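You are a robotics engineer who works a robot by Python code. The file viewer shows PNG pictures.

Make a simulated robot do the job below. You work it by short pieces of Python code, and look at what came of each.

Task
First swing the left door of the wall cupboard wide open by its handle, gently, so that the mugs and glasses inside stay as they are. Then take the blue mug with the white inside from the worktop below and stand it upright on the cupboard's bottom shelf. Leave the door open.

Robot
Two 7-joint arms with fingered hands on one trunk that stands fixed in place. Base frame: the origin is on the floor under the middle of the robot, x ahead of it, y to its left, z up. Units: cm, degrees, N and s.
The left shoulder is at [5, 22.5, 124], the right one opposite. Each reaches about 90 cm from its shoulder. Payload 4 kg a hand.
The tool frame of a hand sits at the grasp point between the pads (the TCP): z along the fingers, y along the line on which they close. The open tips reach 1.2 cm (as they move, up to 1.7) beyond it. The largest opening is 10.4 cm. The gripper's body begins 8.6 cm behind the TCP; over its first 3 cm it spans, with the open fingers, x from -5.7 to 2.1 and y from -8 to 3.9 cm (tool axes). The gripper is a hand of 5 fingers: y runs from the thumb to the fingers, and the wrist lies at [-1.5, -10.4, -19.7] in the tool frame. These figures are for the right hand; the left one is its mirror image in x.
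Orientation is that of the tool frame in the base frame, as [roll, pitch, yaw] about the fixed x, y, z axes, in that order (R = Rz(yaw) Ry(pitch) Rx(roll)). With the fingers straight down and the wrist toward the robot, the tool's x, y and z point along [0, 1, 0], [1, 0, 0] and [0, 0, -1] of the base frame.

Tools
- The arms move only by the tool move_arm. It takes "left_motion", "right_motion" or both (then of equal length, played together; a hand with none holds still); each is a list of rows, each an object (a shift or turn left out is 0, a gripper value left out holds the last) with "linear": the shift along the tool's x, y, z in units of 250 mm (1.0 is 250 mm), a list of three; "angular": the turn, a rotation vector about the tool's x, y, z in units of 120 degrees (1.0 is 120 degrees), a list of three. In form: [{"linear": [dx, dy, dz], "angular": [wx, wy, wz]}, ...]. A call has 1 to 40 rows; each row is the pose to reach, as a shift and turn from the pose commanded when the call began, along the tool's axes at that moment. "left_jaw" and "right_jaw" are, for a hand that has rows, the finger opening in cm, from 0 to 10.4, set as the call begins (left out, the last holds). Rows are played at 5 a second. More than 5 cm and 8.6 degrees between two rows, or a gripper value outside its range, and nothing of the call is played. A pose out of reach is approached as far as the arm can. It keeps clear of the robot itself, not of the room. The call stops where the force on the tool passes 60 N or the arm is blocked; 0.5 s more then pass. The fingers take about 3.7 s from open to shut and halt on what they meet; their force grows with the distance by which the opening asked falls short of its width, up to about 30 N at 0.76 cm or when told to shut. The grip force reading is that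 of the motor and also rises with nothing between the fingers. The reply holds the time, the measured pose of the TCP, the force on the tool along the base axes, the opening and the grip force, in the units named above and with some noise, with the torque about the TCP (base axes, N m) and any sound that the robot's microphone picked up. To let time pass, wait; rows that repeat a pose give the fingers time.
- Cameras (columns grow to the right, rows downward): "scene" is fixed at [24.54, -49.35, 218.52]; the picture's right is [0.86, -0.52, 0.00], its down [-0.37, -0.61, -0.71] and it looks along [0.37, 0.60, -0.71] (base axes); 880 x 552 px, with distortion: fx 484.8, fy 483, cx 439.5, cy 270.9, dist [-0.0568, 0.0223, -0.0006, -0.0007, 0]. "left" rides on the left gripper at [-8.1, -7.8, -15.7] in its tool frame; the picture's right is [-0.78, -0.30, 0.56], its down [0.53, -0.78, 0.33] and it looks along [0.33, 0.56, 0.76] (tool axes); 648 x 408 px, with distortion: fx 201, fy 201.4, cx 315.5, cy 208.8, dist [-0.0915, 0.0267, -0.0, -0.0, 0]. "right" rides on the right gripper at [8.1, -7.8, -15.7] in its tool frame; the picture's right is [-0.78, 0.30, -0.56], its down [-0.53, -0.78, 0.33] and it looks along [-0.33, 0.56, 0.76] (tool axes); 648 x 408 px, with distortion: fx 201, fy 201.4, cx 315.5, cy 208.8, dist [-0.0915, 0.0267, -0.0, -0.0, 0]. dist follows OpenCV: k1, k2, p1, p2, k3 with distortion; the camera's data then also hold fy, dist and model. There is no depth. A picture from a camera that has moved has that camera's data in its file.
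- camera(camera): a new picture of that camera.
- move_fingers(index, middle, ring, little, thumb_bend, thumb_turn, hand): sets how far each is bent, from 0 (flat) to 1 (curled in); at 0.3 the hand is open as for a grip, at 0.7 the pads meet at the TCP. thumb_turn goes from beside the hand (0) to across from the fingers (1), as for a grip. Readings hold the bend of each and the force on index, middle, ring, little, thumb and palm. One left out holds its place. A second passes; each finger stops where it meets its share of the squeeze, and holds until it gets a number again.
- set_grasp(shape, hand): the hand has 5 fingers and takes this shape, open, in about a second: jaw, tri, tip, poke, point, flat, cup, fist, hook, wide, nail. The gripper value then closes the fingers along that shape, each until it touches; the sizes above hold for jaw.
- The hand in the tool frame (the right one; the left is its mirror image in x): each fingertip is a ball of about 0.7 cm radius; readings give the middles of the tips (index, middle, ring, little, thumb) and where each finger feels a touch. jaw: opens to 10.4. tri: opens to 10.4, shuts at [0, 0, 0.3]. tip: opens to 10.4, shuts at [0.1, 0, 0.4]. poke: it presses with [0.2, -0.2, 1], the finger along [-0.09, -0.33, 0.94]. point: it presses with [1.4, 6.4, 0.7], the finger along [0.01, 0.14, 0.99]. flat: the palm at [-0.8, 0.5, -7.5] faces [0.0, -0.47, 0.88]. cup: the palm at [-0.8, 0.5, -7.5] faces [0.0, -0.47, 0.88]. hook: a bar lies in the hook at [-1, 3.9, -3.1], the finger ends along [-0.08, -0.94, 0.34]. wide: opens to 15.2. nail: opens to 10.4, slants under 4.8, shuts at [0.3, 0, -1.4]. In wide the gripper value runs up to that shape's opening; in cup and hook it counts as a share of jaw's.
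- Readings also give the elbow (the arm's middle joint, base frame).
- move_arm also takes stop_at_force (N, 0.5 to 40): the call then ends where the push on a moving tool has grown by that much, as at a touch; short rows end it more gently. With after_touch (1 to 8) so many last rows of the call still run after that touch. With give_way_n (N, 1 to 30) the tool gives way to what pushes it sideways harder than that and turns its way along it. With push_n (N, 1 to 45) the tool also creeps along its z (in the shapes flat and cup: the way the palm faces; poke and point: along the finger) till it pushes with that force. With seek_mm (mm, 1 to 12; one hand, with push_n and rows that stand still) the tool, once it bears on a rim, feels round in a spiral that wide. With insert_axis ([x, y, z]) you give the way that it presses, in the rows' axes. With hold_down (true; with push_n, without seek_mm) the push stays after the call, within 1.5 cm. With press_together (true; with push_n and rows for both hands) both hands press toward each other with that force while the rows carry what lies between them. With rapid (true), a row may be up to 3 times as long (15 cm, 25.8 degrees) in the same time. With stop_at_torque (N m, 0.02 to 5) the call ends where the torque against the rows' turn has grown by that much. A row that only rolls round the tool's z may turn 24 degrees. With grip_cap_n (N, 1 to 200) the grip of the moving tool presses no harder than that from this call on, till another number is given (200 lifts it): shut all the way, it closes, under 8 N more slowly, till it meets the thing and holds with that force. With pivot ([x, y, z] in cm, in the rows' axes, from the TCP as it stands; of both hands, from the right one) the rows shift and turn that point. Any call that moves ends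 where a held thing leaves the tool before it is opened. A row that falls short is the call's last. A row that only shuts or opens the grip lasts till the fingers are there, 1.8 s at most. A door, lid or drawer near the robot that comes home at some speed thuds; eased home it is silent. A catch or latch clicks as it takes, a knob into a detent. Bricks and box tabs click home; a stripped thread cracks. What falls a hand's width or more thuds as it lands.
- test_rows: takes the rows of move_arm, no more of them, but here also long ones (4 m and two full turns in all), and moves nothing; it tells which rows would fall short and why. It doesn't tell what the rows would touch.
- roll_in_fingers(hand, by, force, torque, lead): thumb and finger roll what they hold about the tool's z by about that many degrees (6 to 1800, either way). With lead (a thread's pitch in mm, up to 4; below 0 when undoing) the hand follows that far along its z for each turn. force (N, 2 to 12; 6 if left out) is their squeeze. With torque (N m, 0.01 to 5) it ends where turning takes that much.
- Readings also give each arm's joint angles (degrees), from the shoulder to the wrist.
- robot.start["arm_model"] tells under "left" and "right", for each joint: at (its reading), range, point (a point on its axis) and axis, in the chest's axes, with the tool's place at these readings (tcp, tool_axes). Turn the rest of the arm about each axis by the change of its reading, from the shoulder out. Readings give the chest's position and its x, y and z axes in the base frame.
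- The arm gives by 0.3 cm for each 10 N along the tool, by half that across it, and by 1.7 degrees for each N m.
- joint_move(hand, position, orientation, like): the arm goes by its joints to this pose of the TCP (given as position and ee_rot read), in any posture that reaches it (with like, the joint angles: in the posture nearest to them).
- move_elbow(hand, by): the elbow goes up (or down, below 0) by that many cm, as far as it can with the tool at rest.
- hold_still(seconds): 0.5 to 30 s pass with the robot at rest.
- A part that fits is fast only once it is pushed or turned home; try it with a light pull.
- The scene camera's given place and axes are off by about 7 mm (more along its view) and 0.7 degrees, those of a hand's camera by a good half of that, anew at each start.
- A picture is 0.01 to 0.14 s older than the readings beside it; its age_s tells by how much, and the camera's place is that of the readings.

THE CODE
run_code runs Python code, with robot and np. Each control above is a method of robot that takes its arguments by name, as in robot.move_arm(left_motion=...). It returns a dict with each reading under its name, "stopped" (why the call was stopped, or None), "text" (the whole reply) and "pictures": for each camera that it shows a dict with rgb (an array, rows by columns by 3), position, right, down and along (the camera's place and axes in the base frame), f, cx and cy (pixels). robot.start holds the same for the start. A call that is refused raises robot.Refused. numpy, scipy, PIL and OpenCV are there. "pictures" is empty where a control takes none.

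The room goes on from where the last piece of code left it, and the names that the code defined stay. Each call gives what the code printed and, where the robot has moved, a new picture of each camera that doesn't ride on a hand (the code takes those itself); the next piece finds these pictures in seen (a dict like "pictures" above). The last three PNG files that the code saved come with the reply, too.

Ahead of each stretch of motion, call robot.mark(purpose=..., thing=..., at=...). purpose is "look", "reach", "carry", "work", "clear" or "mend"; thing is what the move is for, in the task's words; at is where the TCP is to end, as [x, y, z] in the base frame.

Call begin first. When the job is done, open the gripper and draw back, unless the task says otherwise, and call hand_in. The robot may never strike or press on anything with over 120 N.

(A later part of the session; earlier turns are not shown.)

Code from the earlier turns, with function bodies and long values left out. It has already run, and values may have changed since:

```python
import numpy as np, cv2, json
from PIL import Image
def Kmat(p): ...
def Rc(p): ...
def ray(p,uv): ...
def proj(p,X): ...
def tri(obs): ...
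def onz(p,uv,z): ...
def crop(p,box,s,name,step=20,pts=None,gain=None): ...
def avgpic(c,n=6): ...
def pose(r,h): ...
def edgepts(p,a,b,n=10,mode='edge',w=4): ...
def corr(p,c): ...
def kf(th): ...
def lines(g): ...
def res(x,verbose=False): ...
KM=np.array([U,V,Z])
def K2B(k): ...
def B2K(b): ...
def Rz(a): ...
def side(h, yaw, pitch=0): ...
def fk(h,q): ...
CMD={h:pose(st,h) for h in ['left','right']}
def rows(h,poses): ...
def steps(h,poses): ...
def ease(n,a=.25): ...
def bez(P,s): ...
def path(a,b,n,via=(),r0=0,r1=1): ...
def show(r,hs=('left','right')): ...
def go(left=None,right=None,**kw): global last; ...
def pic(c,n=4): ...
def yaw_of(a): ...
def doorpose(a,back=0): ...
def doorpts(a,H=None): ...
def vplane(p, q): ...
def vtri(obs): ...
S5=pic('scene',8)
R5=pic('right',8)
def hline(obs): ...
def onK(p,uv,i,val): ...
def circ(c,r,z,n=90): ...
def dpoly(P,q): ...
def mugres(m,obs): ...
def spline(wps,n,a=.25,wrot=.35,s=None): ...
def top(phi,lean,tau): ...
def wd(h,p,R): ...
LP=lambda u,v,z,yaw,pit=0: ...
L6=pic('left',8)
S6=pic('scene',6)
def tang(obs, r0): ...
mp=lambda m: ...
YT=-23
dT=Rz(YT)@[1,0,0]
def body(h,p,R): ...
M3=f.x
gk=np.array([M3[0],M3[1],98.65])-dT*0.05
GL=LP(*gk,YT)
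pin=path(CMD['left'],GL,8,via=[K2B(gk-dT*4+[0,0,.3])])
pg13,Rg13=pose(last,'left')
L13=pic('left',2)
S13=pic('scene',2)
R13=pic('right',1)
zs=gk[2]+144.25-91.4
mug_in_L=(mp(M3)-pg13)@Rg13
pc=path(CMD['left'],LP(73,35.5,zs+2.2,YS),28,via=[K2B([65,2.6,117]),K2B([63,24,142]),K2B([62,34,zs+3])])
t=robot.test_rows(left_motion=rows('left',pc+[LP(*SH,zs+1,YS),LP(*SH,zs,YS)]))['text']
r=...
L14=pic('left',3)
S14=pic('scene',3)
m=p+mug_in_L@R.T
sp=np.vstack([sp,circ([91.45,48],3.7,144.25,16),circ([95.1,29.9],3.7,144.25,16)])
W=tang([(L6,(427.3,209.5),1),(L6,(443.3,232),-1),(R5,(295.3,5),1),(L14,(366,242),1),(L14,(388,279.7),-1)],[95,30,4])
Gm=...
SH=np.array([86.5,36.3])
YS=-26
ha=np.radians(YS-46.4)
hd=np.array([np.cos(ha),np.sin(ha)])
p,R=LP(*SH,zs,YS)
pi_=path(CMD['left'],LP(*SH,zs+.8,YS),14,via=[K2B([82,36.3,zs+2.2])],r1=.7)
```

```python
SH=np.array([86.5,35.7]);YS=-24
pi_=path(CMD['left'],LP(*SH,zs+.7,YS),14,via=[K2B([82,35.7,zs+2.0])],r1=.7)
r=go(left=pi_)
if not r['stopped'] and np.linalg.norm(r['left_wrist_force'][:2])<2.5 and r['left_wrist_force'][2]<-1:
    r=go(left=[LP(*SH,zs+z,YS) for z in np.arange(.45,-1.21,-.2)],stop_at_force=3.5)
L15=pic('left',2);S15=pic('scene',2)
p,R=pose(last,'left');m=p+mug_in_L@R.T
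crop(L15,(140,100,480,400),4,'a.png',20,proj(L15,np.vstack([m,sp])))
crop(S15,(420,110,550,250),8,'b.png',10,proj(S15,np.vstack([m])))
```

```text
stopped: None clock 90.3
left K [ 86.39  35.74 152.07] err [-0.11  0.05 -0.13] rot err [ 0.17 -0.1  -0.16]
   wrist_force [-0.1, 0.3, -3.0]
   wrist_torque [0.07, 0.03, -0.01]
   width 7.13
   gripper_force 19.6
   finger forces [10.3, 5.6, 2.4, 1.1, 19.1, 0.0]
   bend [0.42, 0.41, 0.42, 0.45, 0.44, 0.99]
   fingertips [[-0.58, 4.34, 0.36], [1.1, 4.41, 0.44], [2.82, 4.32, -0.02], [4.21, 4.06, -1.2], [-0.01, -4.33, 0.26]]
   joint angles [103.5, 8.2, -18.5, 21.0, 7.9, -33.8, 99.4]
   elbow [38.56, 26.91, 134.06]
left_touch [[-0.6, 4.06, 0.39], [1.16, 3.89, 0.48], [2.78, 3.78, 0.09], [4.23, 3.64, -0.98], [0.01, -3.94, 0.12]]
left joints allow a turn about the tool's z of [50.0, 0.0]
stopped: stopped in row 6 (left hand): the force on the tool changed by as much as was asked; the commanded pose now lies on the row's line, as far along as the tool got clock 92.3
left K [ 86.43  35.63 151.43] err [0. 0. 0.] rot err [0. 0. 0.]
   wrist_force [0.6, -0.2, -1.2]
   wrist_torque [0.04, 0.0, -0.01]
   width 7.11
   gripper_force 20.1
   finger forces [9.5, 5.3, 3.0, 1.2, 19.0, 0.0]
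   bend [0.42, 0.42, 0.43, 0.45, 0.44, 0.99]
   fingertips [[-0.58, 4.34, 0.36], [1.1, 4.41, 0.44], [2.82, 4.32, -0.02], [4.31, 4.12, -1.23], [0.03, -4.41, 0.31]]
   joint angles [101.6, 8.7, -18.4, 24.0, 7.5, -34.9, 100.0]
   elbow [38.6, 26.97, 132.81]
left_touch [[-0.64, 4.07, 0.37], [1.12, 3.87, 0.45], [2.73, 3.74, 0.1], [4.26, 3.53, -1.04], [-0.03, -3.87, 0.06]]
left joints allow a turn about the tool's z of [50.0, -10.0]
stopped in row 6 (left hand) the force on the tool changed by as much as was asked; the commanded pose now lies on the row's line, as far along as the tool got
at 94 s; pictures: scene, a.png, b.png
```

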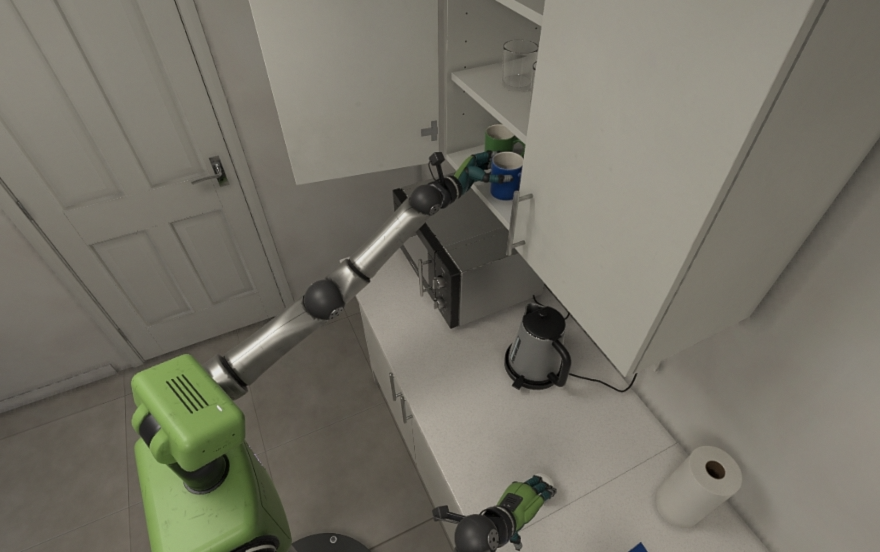

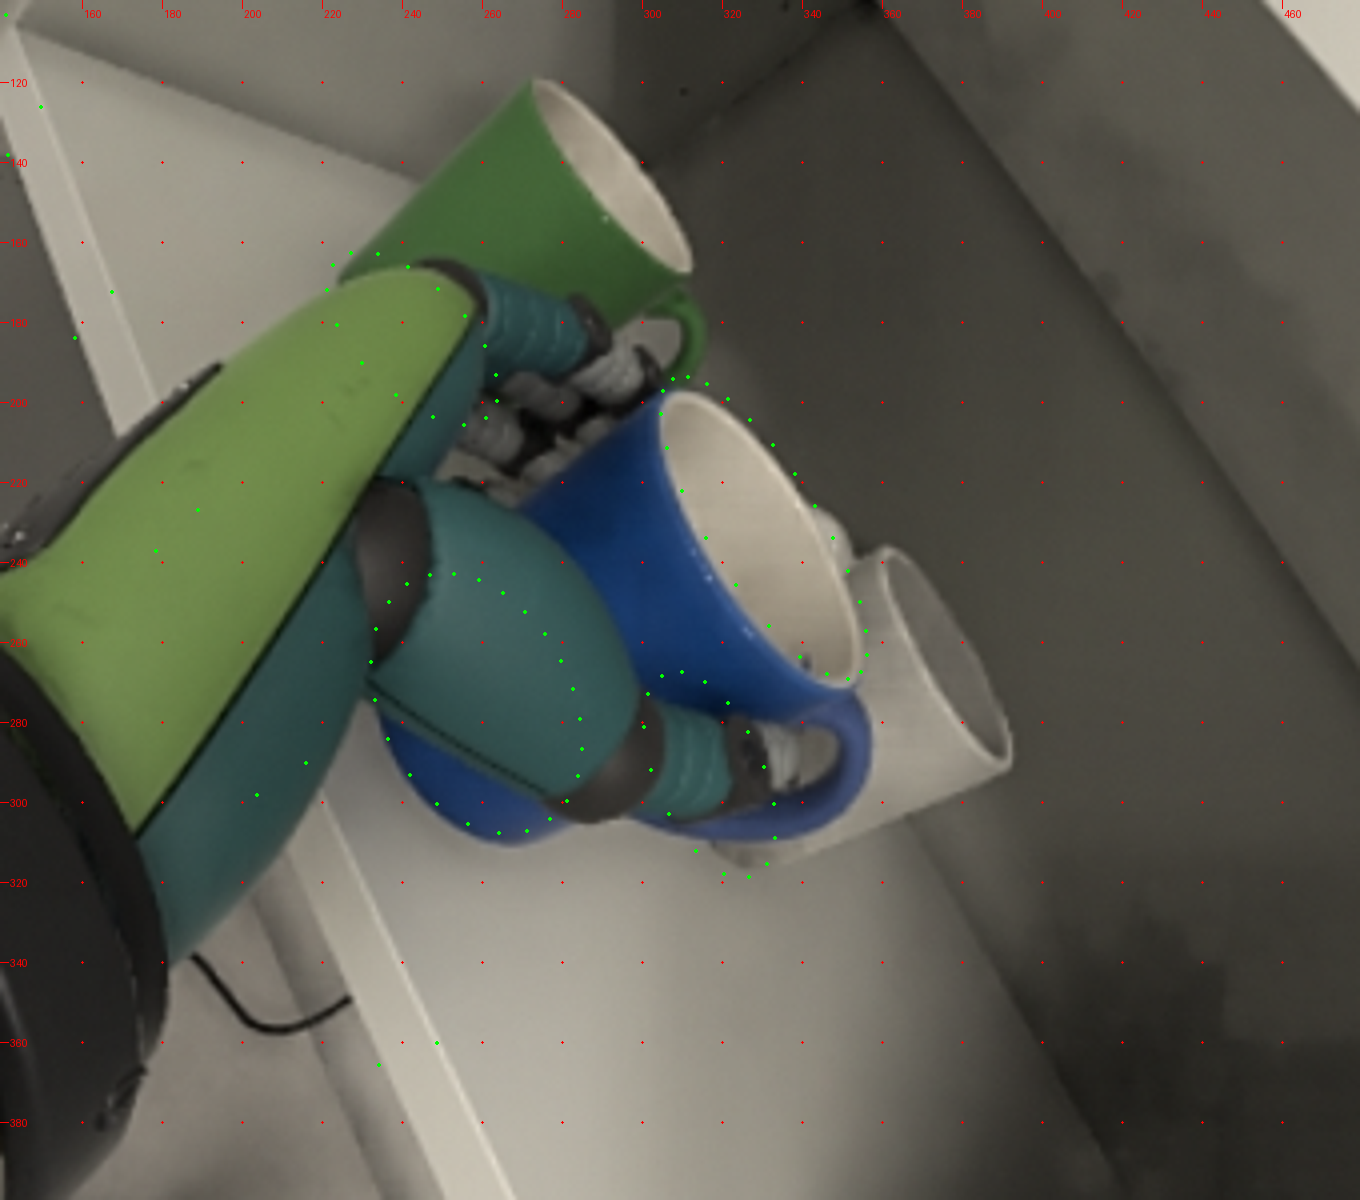

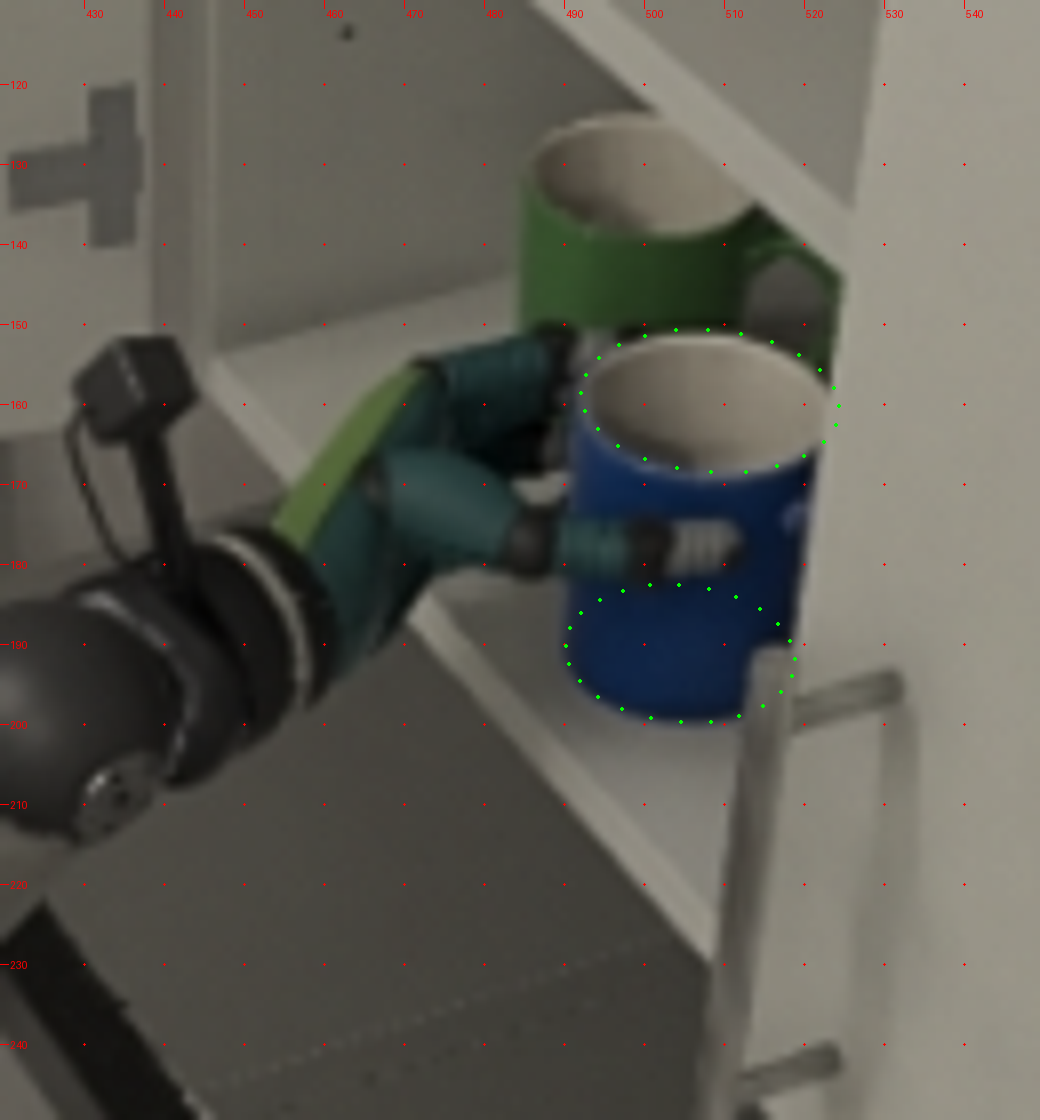

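```python
END=LP(58,39,149,YS)
robot.mark(purpose='clear',thing='blue mug with the white inside',at=END[0].round(1).tolist())
r=go(left=[CMD['left']],left_jaw=10.0)
if not r['stopped'] and max(r['left_finger forces'])<1:
    p0,R0=CMD['left']
    po=path(CMD['left'],END,15,via=[p0-R0[:,2]*9+[0,0,.8],p0-R0[:,2]*16+[0,0,1.5]])
    print(steps('left',po))
    mc=B2K(p0)[:2]+.15*np.array([.91,-.41]);ok=True
    for p,R in po[:8]:
        t=(np.array(r['left_fingertips'])@R.T+p)@KM.T;d=np.linalg.norm(t[:,:2]-mc,axis=1);print(B2K(p),d);ok&=d.min()>5.05
    if ok: r=go(left=po)
L16=pic('left',3);S16=pic('scene',4)
crop(L16,(0,0,648,408),2,'a.png',50)
crop(S16,(420,20,560,250),5,'b.png',20,proj(S16,m))
d=np.abs(S16['rgb'].astype(float)/S16['rgb'].mean()-S6['rgb'].astype(float)/S6['rgb'].mean()).mean(2)
Image.fromarray(np.clip(d*800,0,255).astype(np.uint8)).save('c.png')
```

```text
stopped: None clock 95.8
left K [ 86.39  35.63 151.42] err [-0.04  0.   -0.01] rot err [-0.21 -0.01  0.1 ]
   wrist_force [0.2, 0.5, -0.6]
   wrist_torque [0.02, 0.0, 0.02]
   width 10.0
   gripper_force 0.0
   finger forces [0.0, 0.0, 0.0, 0.1, 0.1, 0.0]
   bend [0.32, 0.32, 0.32, 0.35, 0.31, 0.97]
   fingertips [[-0.66, 5.72, 0.34], [1.01, 5.73, 0.44], [2.83, 5.7, 0.02], [4.2, 5.29, -1.65], [0.0, -5.8, 0.25]]
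   joint angles [101.4, 8.8, -18.4, 24.4, 7.5, -35.0, 100.1]
   elbow [38.6, 27.34, 132.69]
left_mean force [-0.04, 0.04, -0.6]
right_mean force [-0.09, 0.15, 0.13]
left joints allow a turn about the tool's z of [50.0, -10.0]
(np.float64(3.0389024948643715), np.float64(0.030278950539924146))
[ 86.14  35.76 151.46] [5.72 5.74 5.73 5.72 5.8 ]
[ 85.27  36.15 151.54] [5.82 5.82 5.88 6.13 5.92]
[ 83.85  36.78 151.68] [6.28 6.26 6.42 7.03 6.41]
[ 81.9   37.6  151.85] [7.39 7.34 7.6  8.55 7.6 ]
[ 79.8   38.4  151.99] [ 8.92  8.85  9.17 10.35  9.27]
[ 77.67  39.1  152.06] [10.64 10.56 10.91 12.23 11.19]
[ 75.46  39.66 152.05] [12.48 12.39 12.77 14.19 13.3 ]
[ 73.14  40.08 151.94] [14.42 14.33 14.73 16.23 15.58]
stopped: None clock 99.6
left K [ 57.94  38.98 148.87] err [-0.06 -0.02 -0.13] rot err [-0.4   0.01 -0.06]
   wrist_force [-0.3, 0.2, -0.5]
   wrist_torque [0.01, 0.03, 0.0]
   width 10.0
   gripper_force 0.0
   finger forces [0.0, 0.0, 0.0, 0.1, 0.1, 0.1]
   bend [0.32, 0.32, 0.31, 0.35, 0.31, 0.97]
   fingertips [[-0.66, 5.72, 0.34], [1.01, 5.73, 0.44], [2.77, 5.81, -0.02], [4.2, 5.29, -1.65], [0.0, -5.8, 0.25]]
   joint angles [69.4, 32.2, -4.5, 109.1, 20.6, -85.8, 104.9]
   elbow [33.67, 40.86, 115.13]
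left joints allow a turn about the tool's z of [360.0, -80.0]
at 102 s; pictures: scene, a.png, b.png, c.png
```

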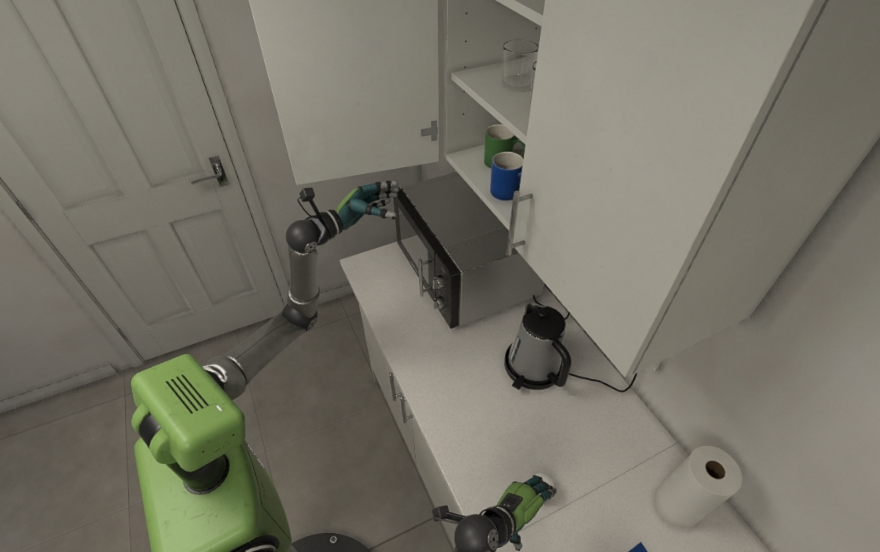

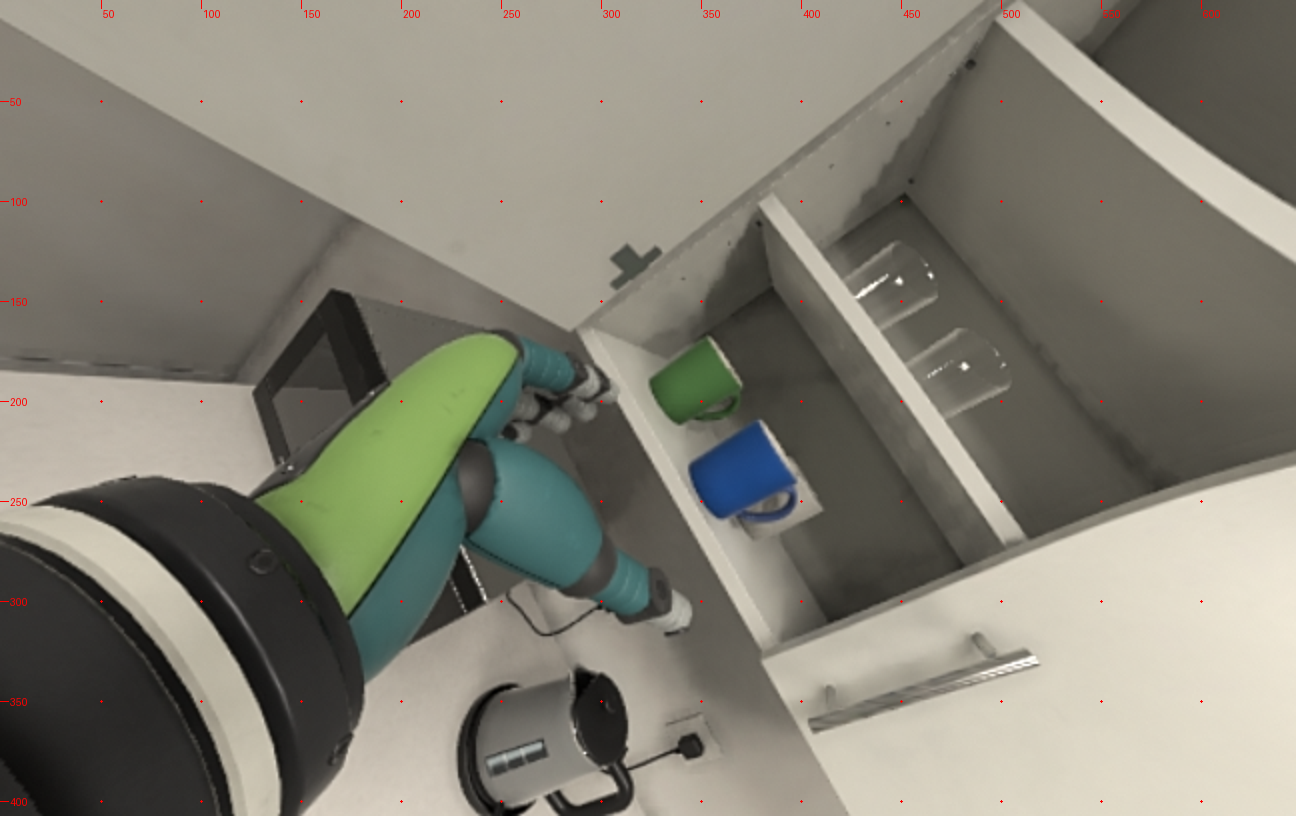

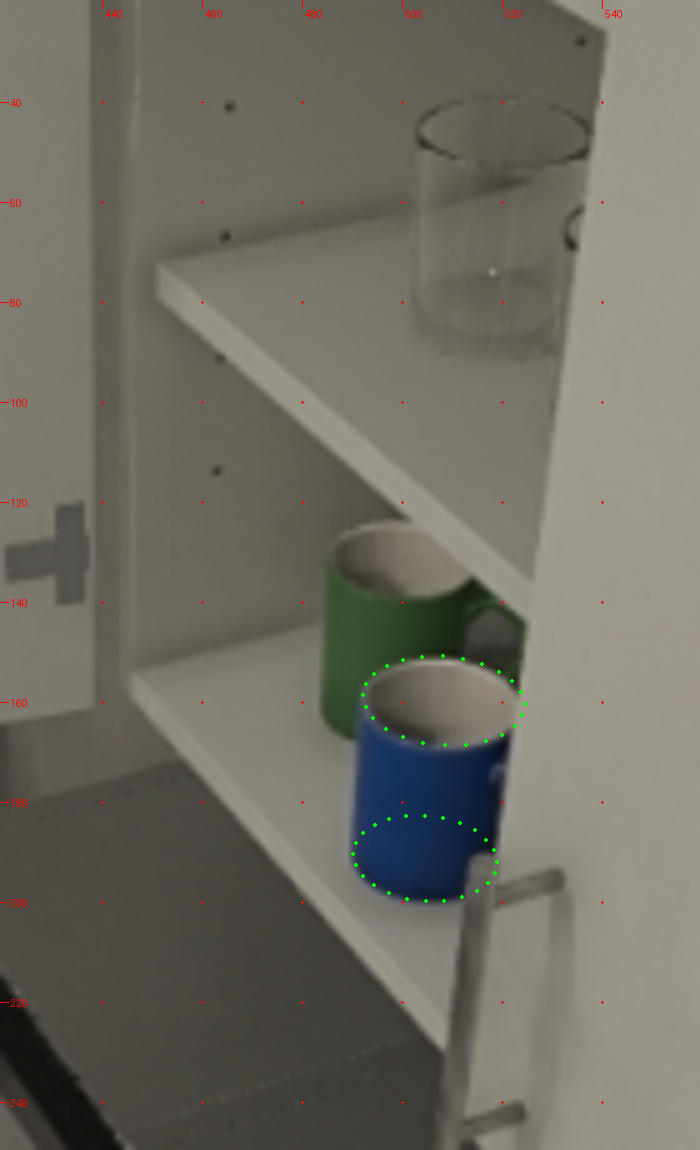

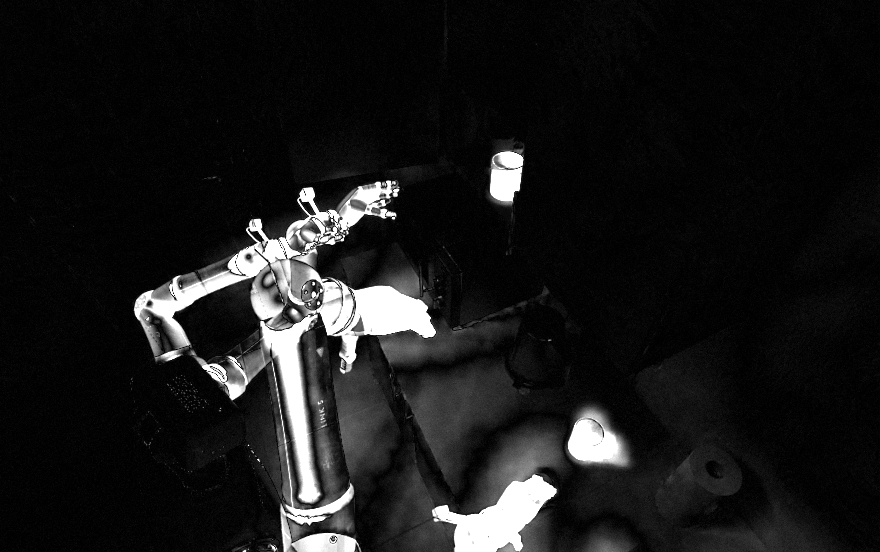

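Request:
hand_in()

```text
Handed in.
```

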